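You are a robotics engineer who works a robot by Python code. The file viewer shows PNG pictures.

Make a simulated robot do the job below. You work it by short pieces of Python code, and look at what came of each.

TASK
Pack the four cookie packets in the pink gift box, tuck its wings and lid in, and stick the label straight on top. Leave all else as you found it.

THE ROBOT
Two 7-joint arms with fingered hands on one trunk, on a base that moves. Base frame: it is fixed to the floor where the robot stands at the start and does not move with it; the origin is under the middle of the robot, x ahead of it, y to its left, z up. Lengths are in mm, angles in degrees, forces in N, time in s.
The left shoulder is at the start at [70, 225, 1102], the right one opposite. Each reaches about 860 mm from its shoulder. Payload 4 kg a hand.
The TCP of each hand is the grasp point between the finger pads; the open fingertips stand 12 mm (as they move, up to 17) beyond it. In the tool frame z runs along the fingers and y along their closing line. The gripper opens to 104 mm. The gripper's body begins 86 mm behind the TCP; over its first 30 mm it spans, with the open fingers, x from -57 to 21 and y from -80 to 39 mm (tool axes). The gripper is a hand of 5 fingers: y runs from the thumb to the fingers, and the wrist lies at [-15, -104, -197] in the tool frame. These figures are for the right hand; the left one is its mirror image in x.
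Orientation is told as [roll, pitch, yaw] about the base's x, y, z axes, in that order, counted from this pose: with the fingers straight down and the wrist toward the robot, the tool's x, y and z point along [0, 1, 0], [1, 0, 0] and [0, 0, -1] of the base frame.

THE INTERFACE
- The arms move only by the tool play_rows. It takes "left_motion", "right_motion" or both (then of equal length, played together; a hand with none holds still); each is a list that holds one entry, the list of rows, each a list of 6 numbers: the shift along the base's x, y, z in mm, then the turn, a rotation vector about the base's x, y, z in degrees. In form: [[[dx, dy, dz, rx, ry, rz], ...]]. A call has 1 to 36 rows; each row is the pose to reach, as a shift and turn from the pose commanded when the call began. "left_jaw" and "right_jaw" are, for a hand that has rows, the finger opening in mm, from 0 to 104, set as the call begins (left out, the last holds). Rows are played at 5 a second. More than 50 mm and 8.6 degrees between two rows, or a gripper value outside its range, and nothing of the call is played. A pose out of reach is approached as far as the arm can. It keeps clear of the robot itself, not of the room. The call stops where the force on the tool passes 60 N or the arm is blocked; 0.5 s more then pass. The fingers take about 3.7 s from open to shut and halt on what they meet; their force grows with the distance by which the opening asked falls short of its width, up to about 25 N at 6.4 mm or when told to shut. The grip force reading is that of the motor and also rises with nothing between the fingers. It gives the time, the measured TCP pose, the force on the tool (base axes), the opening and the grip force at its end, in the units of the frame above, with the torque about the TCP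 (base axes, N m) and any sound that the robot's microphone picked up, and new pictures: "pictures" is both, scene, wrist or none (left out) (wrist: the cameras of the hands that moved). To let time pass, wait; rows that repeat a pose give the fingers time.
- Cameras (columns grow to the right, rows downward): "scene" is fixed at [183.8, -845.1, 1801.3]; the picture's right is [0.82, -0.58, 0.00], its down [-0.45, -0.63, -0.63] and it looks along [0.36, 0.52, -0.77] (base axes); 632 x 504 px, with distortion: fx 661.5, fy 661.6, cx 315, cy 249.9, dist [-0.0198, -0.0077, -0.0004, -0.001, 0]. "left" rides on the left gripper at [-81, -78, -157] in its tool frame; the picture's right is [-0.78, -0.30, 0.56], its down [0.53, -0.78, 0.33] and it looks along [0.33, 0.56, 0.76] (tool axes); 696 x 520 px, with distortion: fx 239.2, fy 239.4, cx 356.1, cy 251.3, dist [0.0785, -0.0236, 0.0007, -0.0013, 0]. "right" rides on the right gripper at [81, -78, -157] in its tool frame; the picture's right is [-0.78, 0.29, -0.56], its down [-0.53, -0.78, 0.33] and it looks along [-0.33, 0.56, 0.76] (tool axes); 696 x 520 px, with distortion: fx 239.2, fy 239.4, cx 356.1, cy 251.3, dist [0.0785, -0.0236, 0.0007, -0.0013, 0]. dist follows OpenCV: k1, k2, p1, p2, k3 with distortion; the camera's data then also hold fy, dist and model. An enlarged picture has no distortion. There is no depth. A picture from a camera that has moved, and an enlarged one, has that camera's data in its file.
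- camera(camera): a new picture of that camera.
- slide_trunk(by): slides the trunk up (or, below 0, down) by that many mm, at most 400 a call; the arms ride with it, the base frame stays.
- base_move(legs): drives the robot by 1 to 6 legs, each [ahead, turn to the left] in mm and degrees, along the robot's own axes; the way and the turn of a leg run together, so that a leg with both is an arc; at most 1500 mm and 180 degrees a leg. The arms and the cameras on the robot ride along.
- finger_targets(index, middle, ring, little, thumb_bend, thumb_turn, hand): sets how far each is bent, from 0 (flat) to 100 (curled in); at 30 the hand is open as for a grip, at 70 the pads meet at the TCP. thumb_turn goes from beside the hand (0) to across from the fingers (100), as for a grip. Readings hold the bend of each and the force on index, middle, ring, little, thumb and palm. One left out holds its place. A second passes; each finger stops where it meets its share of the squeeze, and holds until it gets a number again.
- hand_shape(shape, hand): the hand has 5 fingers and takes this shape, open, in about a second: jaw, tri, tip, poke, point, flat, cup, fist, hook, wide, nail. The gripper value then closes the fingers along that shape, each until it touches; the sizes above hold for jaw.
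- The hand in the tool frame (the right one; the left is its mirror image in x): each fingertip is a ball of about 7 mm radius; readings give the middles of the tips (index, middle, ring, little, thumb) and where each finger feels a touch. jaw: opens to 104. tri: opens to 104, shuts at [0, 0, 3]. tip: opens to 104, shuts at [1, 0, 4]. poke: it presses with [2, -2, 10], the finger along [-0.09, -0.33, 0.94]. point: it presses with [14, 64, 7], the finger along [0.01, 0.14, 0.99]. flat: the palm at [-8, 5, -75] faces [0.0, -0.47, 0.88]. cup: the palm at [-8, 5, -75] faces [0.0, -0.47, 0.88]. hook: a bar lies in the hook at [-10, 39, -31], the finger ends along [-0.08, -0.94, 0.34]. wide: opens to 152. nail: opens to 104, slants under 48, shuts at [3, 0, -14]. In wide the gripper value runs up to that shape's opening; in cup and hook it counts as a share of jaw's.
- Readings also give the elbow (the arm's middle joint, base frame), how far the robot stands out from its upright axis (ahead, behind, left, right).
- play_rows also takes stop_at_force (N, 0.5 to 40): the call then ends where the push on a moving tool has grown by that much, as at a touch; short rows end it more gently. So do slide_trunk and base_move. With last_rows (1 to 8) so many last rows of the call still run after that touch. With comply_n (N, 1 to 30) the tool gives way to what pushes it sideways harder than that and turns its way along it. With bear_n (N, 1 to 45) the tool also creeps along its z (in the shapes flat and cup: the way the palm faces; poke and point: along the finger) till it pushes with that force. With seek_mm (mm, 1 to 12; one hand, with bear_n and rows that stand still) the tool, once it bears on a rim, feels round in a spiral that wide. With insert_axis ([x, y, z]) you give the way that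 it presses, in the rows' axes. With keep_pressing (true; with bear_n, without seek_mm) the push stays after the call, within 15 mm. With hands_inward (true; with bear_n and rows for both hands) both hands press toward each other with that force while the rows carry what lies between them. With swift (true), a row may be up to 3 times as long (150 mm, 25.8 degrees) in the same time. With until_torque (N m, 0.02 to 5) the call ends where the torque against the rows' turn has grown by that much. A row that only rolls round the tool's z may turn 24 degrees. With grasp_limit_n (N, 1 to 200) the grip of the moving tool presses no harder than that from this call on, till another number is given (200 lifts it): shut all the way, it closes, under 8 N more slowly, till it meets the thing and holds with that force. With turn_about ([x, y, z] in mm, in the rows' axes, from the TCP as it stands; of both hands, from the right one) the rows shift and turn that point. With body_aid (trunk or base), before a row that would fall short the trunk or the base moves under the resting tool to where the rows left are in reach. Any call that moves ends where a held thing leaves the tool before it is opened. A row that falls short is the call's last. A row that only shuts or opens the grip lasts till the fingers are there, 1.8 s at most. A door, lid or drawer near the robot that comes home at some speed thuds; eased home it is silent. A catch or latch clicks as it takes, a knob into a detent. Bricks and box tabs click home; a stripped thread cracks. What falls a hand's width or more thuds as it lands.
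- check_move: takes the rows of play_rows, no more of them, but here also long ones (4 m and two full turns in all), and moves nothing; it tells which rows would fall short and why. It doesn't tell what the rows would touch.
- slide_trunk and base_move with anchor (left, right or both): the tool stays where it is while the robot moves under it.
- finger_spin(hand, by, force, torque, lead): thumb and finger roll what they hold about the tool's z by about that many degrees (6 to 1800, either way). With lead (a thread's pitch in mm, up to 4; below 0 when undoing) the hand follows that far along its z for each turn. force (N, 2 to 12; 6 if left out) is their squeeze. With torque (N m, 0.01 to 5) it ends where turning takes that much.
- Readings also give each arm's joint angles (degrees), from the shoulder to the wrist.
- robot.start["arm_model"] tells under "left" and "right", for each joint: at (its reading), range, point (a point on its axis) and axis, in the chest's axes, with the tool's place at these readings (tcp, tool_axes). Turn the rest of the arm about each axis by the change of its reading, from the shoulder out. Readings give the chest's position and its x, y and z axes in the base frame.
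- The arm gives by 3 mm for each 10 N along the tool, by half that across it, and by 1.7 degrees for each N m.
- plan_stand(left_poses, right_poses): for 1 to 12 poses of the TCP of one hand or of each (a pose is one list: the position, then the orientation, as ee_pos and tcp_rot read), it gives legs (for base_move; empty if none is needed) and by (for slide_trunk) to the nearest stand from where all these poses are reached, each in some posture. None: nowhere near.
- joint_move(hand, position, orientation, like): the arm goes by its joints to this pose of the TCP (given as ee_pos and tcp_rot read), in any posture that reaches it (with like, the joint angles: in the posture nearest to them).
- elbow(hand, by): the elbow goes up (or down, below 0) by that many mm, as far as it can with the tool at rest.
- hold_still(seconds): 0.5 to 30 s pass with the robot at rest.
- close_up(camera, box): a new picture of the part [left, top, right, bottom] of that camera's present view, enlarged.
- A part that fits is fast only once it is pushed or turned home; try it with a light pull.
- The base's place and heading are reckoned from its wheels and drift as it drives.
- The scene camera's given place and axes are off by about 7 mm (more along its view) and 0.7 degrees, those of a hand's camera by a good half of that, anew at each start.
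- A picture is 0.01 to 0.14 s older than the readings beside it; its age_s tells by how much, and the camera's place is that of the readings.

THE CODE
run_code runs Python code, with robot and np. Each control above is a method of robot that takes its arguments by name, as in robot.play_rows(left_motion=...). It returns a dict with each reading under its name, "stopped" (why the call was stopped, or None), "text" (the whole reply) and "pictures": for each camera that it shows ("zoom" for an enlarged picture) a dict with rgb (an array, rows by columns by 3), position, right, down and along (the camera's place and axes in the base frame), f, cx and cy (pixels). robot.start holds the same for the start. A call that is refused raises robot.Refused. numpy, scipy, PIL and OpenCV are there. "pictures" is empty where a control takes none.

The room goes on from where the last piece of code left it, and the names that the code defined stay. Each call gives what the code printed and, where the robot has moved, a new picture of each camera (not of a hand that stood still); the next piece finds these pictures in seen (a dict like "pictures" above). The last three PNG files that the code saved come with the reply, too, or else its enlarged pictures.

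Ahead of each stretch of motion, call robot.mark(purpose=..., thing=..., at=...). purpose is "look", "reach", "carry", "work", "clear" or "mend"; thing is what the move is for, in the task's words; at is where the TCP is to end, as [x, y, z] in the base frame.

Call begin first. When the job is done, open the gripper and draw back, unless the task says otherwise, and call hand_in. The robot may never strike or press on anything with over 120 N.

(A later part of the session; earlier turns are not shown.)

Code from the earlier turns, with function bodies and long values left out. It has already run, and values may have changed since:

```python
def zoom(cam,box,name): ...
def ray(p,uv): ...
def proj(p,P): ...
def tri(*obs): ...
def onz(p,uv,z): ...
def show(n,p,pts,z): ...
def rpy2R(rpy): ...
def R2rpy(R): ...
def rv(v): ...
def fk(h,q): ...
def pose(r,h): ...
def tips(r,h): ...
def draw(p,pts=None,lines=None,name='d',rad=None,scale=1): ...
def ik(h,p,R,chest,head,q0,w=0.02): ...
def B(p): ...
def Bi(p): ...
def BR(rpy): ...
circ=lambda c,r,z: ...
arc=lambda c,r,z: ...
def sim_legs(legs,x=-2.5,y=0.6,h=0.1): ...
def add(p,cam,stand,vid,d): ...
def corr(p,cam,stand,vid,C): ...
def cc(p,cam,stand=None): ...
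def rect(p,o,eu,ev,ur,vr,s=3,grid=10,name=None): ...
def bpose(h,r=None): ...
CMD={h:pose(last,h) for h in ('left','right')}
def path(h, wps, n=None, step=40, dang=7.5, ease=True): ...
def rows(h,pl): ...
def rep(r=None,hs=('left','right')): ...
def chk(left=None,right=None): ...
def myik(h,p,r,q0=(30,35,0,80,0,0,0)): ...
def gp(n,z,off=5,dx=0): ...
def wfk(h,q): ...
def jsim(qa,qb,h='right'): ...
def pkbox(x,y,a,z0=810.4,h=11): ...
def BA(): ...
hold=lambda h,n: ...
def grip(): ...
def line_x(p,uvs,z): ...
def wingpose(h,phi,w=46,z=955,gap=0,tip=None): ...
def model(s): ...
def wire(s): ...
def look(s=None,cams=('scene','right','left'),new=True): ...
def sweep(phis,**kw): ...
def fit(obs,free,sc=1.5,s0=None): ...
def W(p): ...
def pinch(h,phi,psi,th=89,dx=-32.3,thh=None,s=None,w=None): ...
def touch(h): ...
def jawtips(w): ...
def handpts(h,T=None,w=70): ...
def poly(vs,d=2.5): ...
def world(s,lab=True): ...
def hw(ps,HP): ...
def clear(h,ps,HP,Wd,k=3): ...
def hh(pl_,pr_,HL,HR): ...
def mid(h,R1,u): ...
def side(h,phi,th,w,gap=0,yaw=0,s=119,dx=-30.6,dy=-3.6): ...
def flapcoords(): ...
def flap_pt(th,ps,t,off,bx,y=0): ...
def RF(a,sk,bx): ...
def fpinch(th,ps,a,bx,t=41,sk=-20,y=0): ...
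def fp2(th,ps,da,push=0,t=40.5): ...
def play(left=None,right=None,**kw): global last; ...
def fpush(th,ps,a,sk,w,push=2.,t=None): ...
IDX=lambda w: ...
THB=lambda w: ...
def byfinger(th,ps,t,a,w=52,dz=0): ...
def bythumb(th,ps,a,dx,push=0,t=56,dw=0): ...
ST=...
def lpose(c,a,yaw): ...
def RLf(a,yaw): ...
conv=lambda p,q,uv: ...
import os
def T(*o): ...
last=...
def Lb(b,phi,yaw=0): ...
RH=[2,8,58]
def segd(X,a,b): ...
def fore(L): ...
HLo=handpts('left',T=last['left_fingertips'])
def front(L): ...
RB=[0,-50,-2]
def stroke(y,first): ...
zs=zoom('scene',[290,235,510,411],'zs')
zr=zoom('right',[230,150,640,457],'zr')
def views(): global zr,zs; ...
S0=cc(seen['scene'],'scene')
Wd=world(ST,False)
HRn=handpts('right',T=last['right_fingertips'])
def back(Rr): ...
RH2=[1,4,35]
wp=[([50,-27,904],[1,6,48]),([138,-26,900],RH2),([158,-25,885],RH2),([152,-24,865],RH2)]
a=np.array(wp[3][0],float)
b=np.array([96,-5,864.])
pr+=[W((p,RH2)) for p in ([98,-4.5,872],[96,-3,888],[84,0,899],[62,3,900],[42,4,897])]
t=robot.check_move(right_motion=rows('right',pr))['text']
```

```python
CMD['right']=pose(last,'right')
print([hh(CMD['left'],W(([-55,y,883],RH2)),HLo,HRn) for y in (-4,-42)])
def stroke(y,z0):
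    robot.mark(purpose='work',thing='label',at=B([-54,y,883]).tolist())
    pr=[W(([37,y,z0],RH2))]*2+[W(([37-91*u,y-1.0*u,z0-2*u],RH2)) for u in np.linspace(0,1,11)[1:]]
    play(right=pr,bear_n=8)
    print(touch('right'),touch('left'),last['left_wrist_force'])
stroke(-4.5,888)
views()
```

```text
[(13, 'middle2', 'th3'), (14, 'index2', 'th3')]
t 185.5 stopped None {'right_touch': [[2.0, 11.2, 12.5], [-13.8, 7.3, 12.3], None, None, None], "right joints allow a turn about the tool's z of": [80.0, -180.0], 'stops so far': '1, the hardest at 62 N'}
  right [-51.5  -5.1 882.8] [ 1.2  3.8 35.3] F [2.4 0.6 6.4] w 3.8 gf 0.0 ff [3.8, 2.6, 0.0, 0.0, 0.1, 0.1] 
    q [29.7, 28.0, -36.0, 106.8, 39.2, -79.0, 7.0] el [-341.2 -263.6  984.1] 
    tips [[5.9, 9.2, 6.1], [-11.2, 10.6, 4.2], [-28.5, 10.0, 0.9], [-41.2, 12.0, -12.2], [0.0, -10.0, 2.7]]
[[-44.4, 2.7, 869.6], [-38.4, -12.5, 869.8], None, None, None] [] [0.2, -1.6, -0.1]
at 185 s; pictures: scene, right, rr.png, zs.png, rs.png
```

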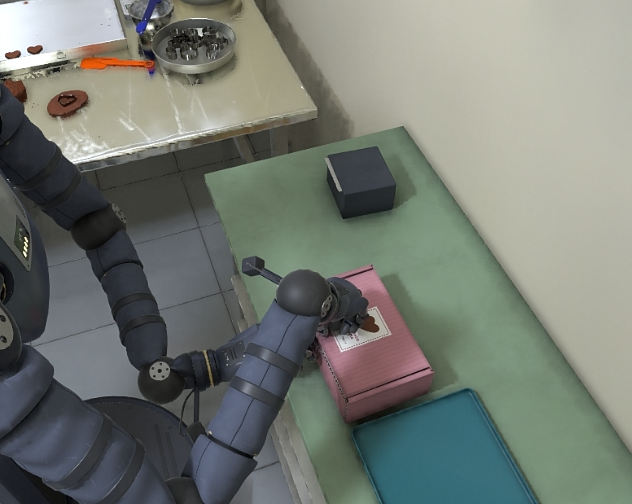

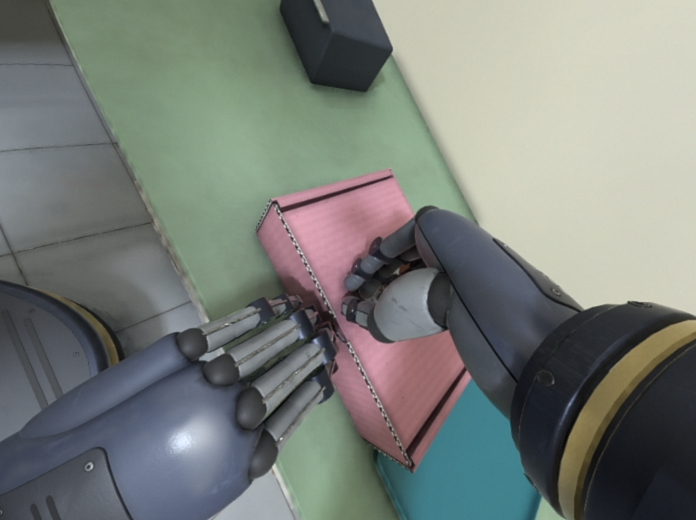

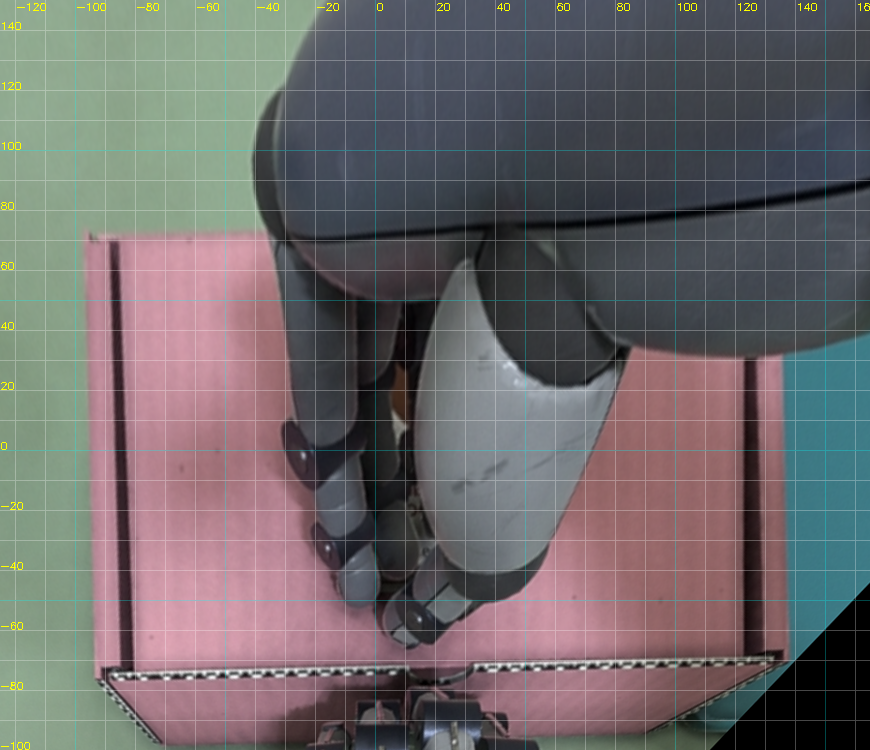

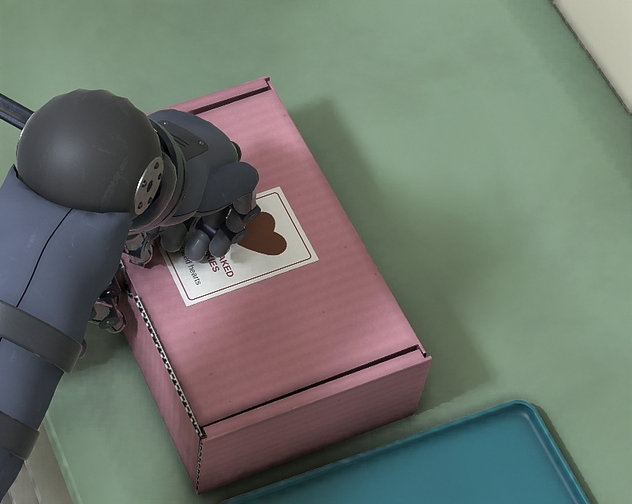

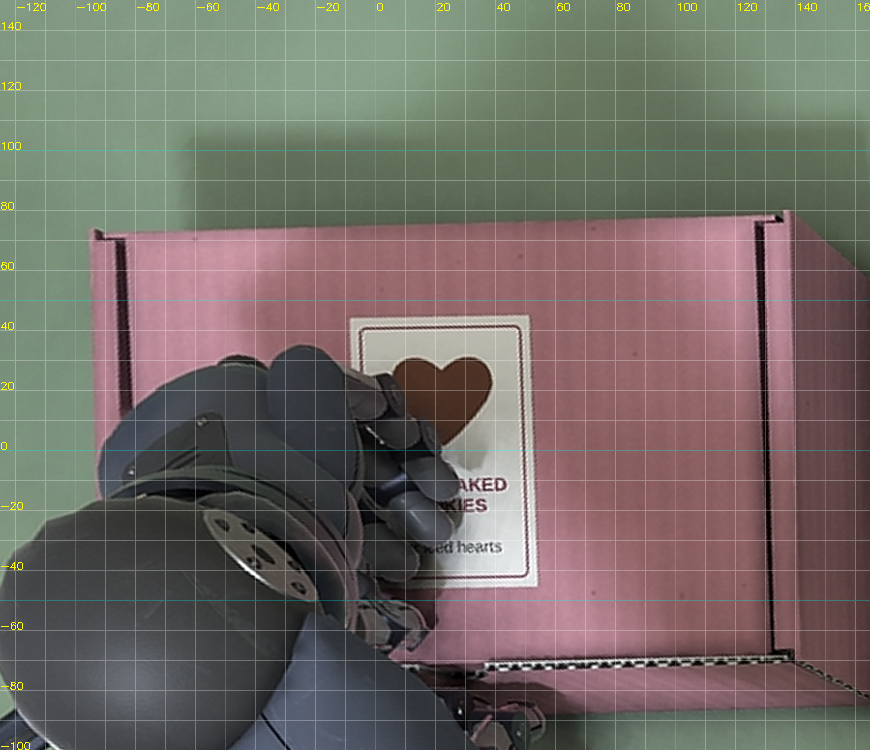

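```python
robot.mark(purpose='reach',thing='label',at=B([37,-38,888]).tolist())
p,R=pose(last,'right');CMD['right']=(p-[0,0,1.5],R)
play(right=[W((p,RH2)) for p in ([-53,-5,891],[-42,-10,898],[-15,-20,900],[15,-31,899],[33,-37,894],[37,-38,888])])
CMD['right']=pose(last,'right')
stroke(-38.5,min(Bi(CMD['right'][0])[2]-1,887.5))
views()
```

```text
t 187.1 stopped None {"right joints allow a turn about the tool's z of": [120.0, -90.0], 'stops so far': '1, the hardest at 62 N'}
  right [ 33.9 -38.1 885.5] [ 1.1  4.3 35. ] F [ 0.2  0.6 -0.2] w 5.3 gf 0.0 ff [0.0, 0.2, 0.1, 0.1, 0.1, 0.0] 
    q [39.9, 24.7, -34.7, 86.6, 44.9, -75.2, -4.3] el [-292.9 -242.7 1009.9] 
    tips [[6.2, 9.6, 3.8], [-10.7, 8.9, 4.3], [-28.5, 10.0, 0.9], [-41.2, 12.0, -12.2], [0.0, -10.0, 2.7]]
t 190.0 stopped None {'right_touch': [[8.6, 10.4, 12.5], [-10.4, 5.9, 10.9], None, None, None], "right joints allow a turn about the tool's z of": [80.0, -180.0], 'stops so far': '1, the hardest at 62 N'}
  right [-54.6 -40.6 881.8] [ 0.9  3.9 35.1] F [1.7 0.4 5.2] w 5.3 gf 0.1 ff [1.0, 4.5, 0.0, 0.1, 0.1, 0.1] 
    q [27.8, 32.3, -33.2, 107.8, 42.5, -77.6, 4.5] el [-354.8 -282.8  990.9] 
    tips [[4.6, 9.8, 3.5], [-10.7, 8.9, 4.3], [-28.5, 10.0, 0.9], [-41.2, 12.0, -12.2], [0.0, -10.0, 2.7]]
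[[-51.8, -27.9, 868.8], [-44.5, -46.0, 870.4], None, None, None] [] [0.2, -0.5, -1.0]
at 190 s; pictures: scene, right, rr.png, zs.png, rs.png
```

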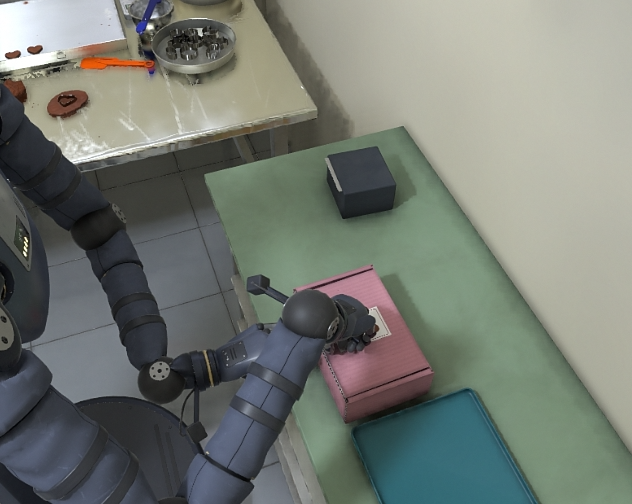

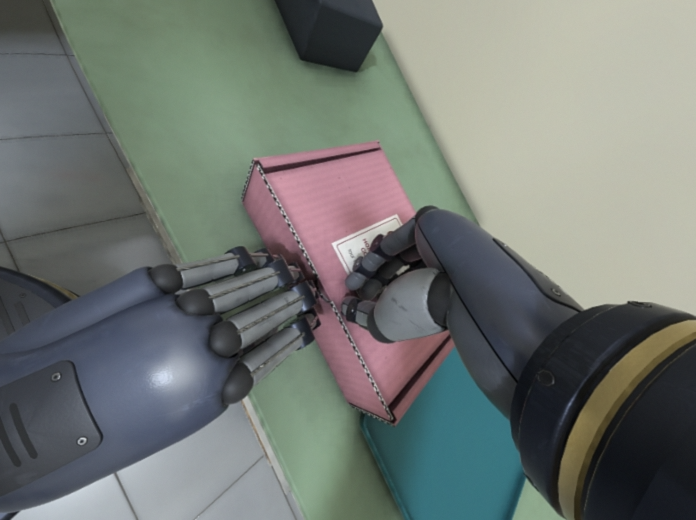

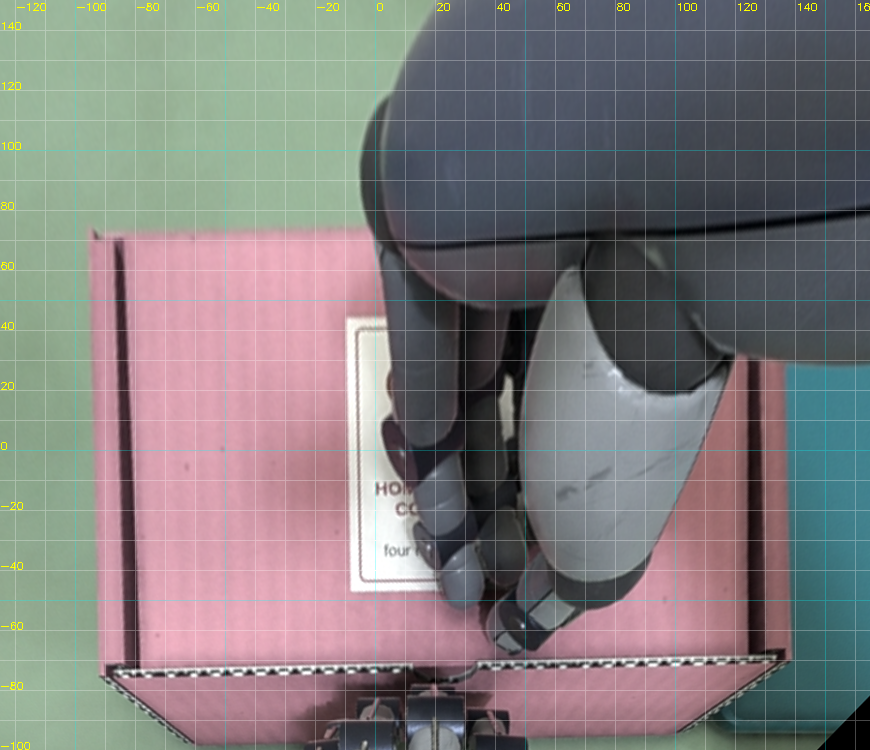

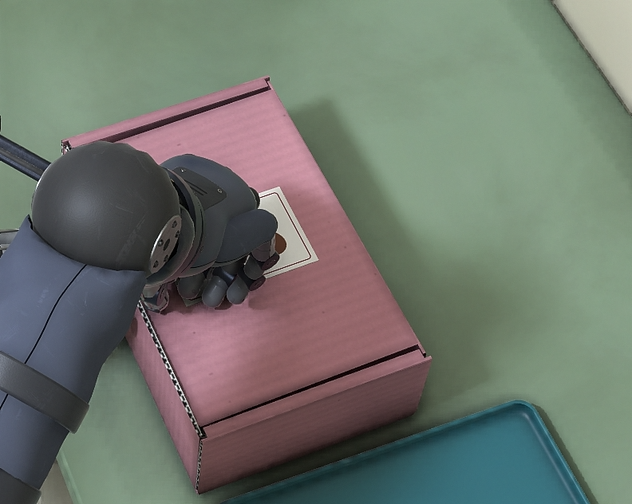

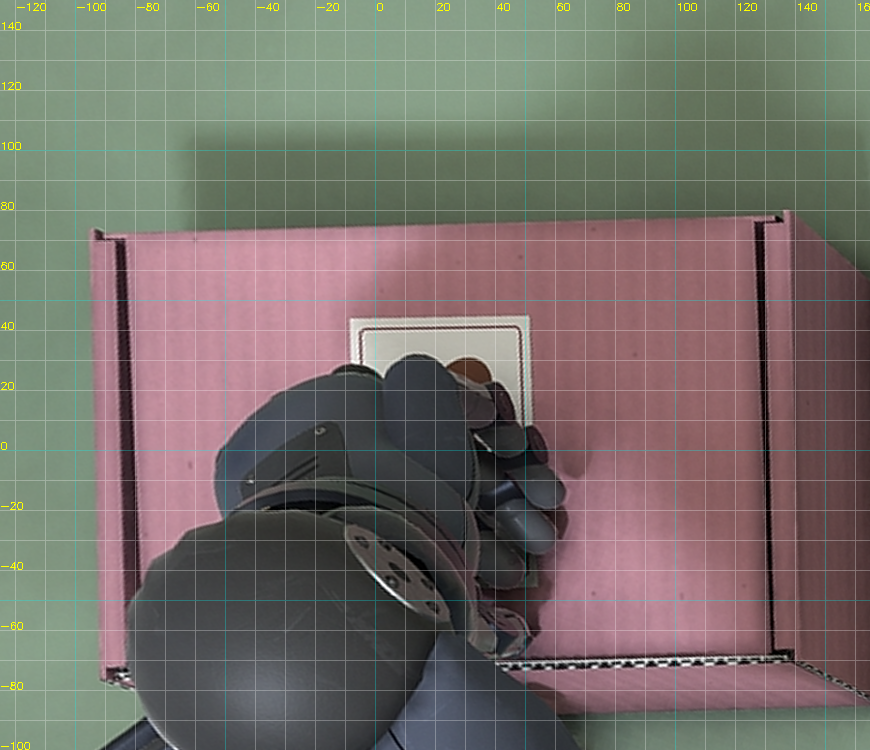

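```python
p,R=pose(last,'right');CMD['right']=(p-[0,0,3],R)
ST.update(dx=1,dy=-19.5,yaw=1.3);Wd=world(ST,False)
pr=path('right',[([-55,-44,925],RH2),([-70,-140,985],[0,3,25]),([-100,-330,1000],[0,0,15])],n=13)
pl=path('left',[([-140,-25,850],RB),([-180,50,905],RB),([-195,190,960],[0,-40,-2])],n=13)
for i,(a,b) in enumerate(zip(pl,pr)):
    HL=handpts('left',w=min(104,45+5.6*i));HR=handpts('right',w=min(104,10+5.6*i))
    print(hh(a,b,HL,HR),clear('left',a,HL,Wd,2),clear('right',b,HR,Wd,1))
t=robot.check_move(left_motion=rows('left',pl),right_motion=rows('right',pr))['text'];print(t)
```

```text
(30, 'index2', 'th3') [(4.1, 'table', 'th3'), (17.4, 'front', 'middle2')] [(11.8, 'lid', 'middle3')]
(46, 'index2', 'th3') [(18.5, 'table', 'th3'), (31.4, 'front', 'middle3')] [(33.0, 'lid', 'middle3')]
(60, 'index2', 'th3') [(33.5, 'table', 'th3'), (40.8, 'front', 'middle3')] [(52.1, 'lid', 'middle3')]
(88, 'index2', 'th3') [(50.7, 'table', 'th3'), (54.3, 'front', 'middle3')] [(71.8, 'lid', 'middle3')]
(132, 'index2', 'index3') [(68.4, 'table', 'th3'), (69.8, 'front', 'middle3')] [(88.9, 'lid', 'middle3')]
(178, 'index2', 'index3') [(84.0, 'table', 'th3'), (84.3, 'front', 'middle3')] [(97.1, 'sR', 'middle3')]
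(215, 'palm', 'cam') [(95.2, 'front', 'middle3'), (96.2, 'sL', 'middle3')] [(103.1, 'sR', 'index3')]
(249, 'palm', 'cam') [(105.4, 'front', 'middle3'), (105.4, 'sL', 'middle3')] [(115.6, 'sR', 'index3')]
(282, 'cam', 'cam') [(115.0, 'front', 'index3'), (115.0, 'sL', 'index3')] [(133.2, 'sR', 'index3')]
(310, 'cam', 'cam') [(126.2, 'front', 'index3'), (126.2, 'sL', 'index3')] [(153.2, 'sR', 'index3')]
(338, 'cam', 'cam') [(137.7, 'table', 'th3'), (137.8, 'front', 'index3')] [(173.3, 'sR', 'index3')]
(365, 'cam', 'cam') [(142.6, 'table', 'th3'), (148.5, 'front', 'index3')] [(185.7, 'table', 'index3')]
(387, 'cam', 'cam') [(145.8, 'table', 'th3'), (156.9, 'front', 'index3')] [(186.0, 'table', 'index3')]
left hand would fall short: row 11, 12, 13 (row 11: the arm would meet the robot's body; short by 16.0 mm and 1.0 degrees; the last pose is in reach with the trunk moved by 50.0 mm; with body_aid the robot looks for a place from which the rows are in reach)
left fingertips at the last pose, as now bent (base frame): [[479.0, -157.0, 977.0], [485.0, -141.0, 977.0], [487.0, -125.0, 980.0], [485.0, -109.0, 991.0], [453.0, -145.0, 955.0]]
right fingertips at the last pose, as now bent (base frame): [[430.0, -665.0, 997.0], [429.0, -681.0, 997.0], [430.0, -698.0, 1000.0], [432.0, -712.0, 1013.0], [410.0, -671.0, 998.0]]
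at 190 s; pictures: scene
```

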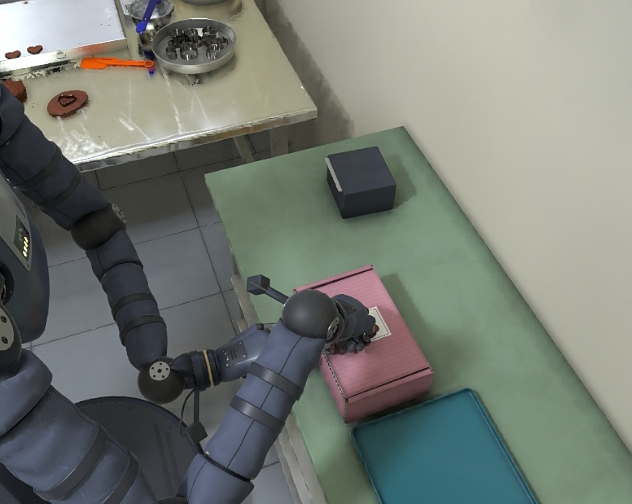

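```python
S0=cc(seen['scene'],'scene');print([Bi(onz(S0,uv,z)).round() for uv in ((10,178),(316,117)) for z in (800,900)])
for end,rp in (([-160,150,990],[0,-42,-12]),([-145,150,1000],[0,-42,-15]),([-130,140,1010],[0,-42,-15])):
    pl=path('left',[([-140,-25,855],RB),([-168,40,915],[0,-48,-5]),(end,rp)],n=14)
    pr=path('right',[([-55,-44,925],RH2),([-70,-140,985],[0,3,25]),([-100,-330,1000],[0,0,15])],n=14)
    t=robot.check_move(left_motion=rows('left',pl),right_motion=rows('right',pr))['text'];print(t[:150])
    if 'every row is in reach' in t:
        robot.mark(purpose='clear',thing='gift box',at=pr[-1][0].tolist())
        play(left=pl,right=pr,left_jaw=104,right_jaw=104)
        zs=zoom('scene',[270,250,490,426],'zs')
        rect(cc(zs,'scene'),[0,0,873],[0,-1,0],[1,0,0],[-115,155],[-100,100],s=4,name='rs')
        break
```

```text
[array([-537.,  629.,  800.]), array([-511.,  510.,  900.]), array([152., 596., 800.]), array([109., 480., 900.])]
every row is in reach
left fingertips at the last pose, as now bent (base frame): [[500.0, -208.0, 1008.0], [508.0, -193.0, 1008.0], [513.0, -178.0, 1
t 193.3 stopped None {"left joints allow a turn about the tool's z of": [20.0, -80.0], "right joints allow a turn about the tool's z of": [160.0, -170.0], 'stops so far': '1, the hardest at 62 N'}
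  left [-158.1  150.8  991.5] [  0.3 -42.1 -12.3] F [-0.1  0.5  0.6] w 101.9 gf 0.0 ff [0.0, 0.0, 0.0, 0.0, 0.0, 0.0] 
    q [27.2, 35.0, -78.9, 141.6, -41.4, -84.5, 69.9] el [-358.5  509.8  984.6] 
    tips [[-5.5, 58.2, 3.1], [11.6, 58.9, 4.8], [28.3, 59.8, 0.1], [41.6, 54.1, -16.9], [0.6, -59.9, 2.3]]
  right [-100.8 -330.4 1000.8] [ 0.1  0.1 14.9] F [-1.3 -0.5  0. ] w 96.4 gf 0.0 ff [0.0, 0.0, 0.0, 0.0, 0.0, 0.0] 
    q [1.7, 60.4, 16.0, 109.9, 69.0, -78.0, -4.6] el [-484.8 -403.  1075.8] 
    tips [[6.3, 57.9, 3.2], [-10.5, 59.0, 4.4], [-27.9, 59.0, 0.8], [-42.4, 57.5, -18.6], [-0.5, -59.7, 0.9]]
at 194 s; pictures: scene, right, left, zs.png, rs.png
```

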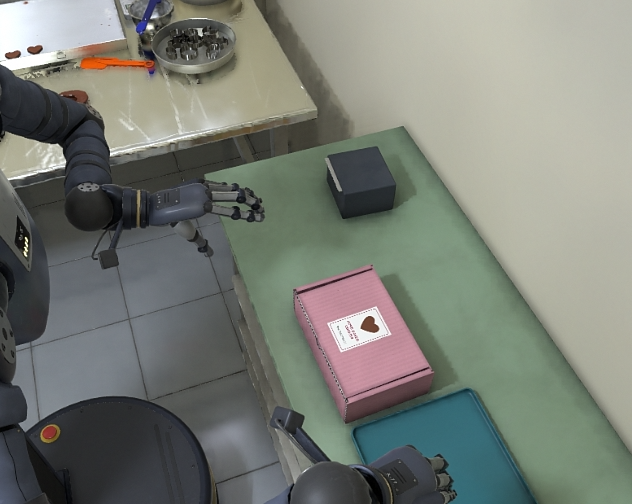

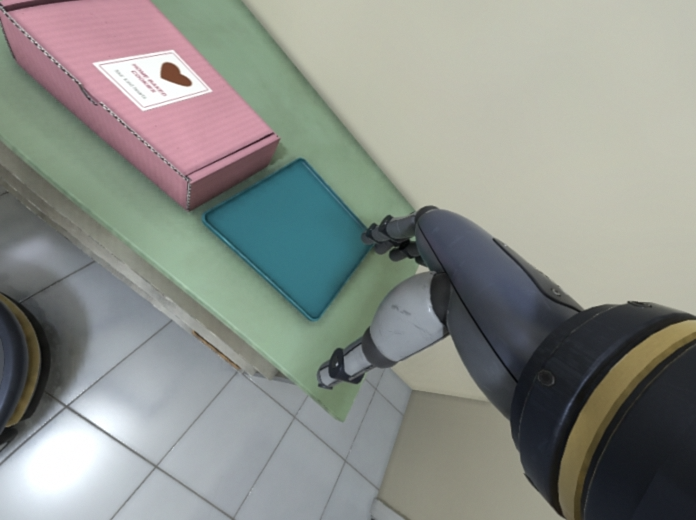

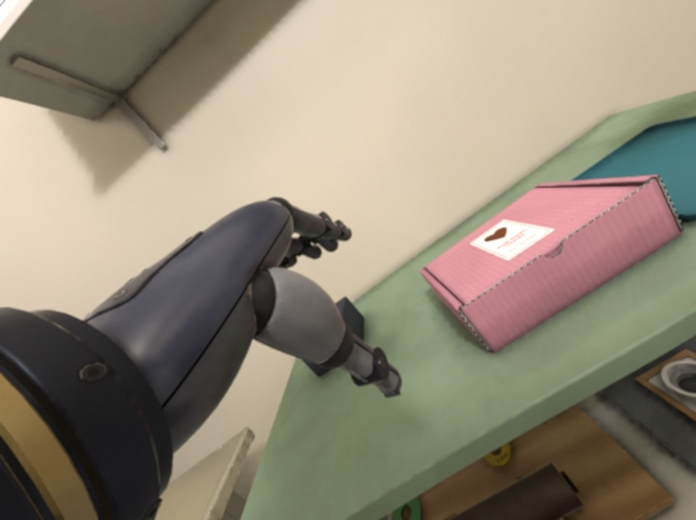

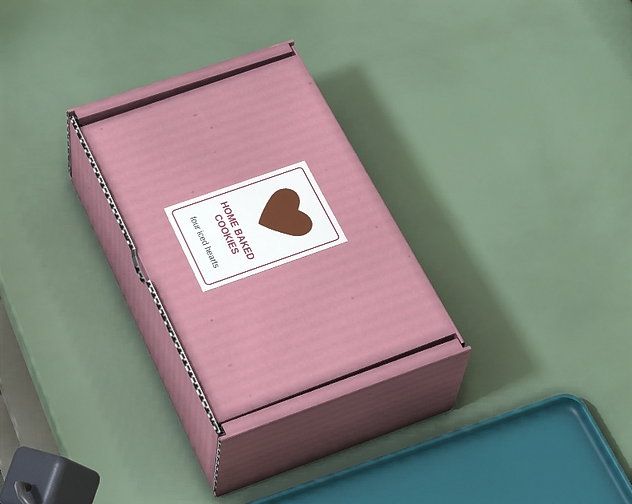

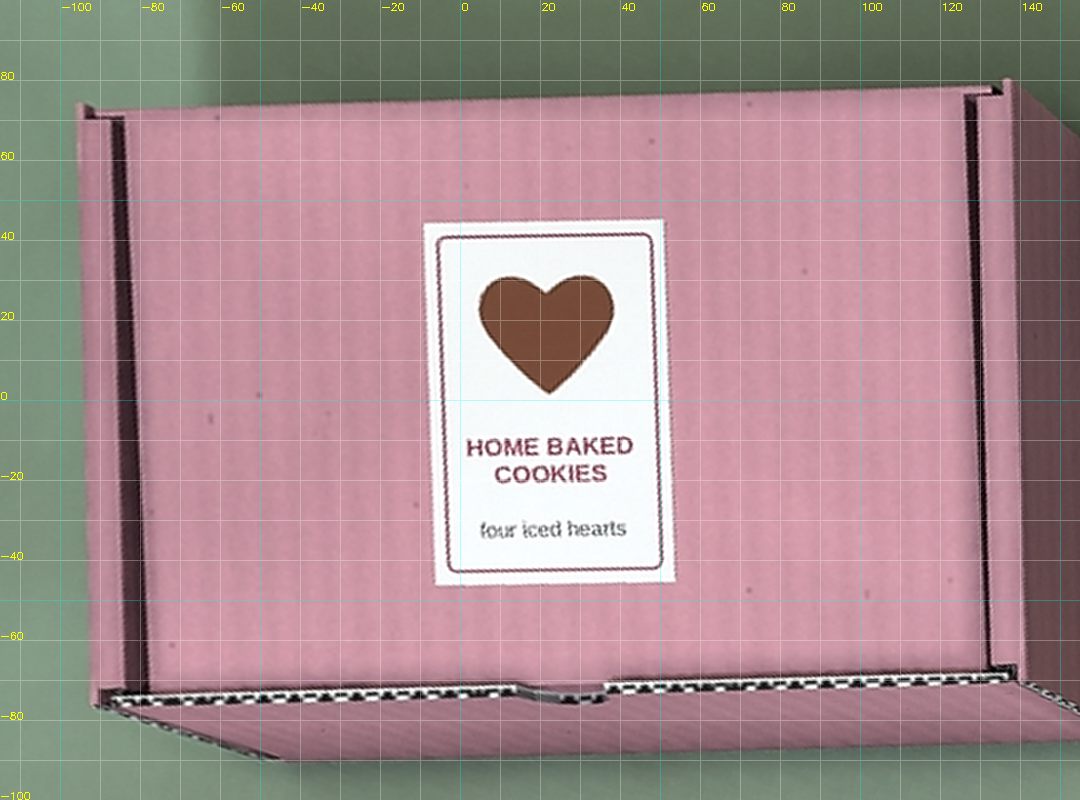

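```python
zl=zoom('left',[410,160,690,369],'zl')
zr=zoom('right',[60,20,300,199],'zr')
zs=zoom('scene',[0,0,420,335],'zs')
```

```text
at 197 s; pictures: zl.png, zr.png, zs.png
```

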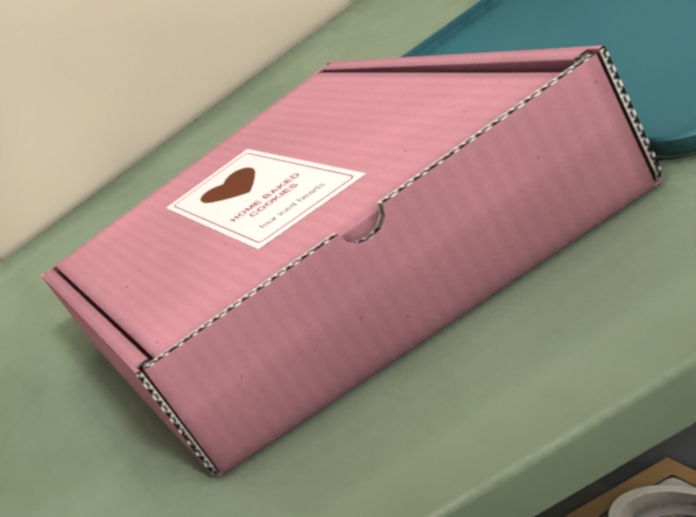

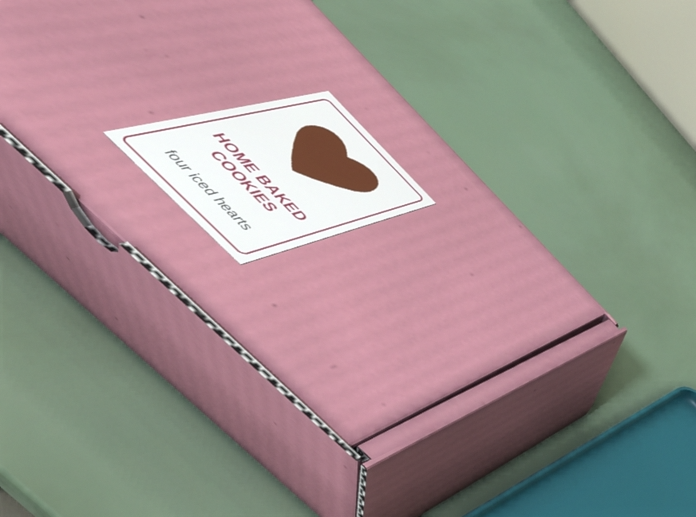

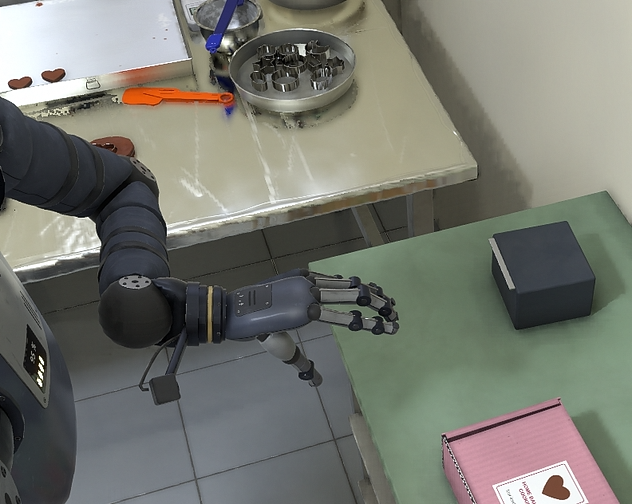

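Request:
hand_in()

```text
Handed in.
```

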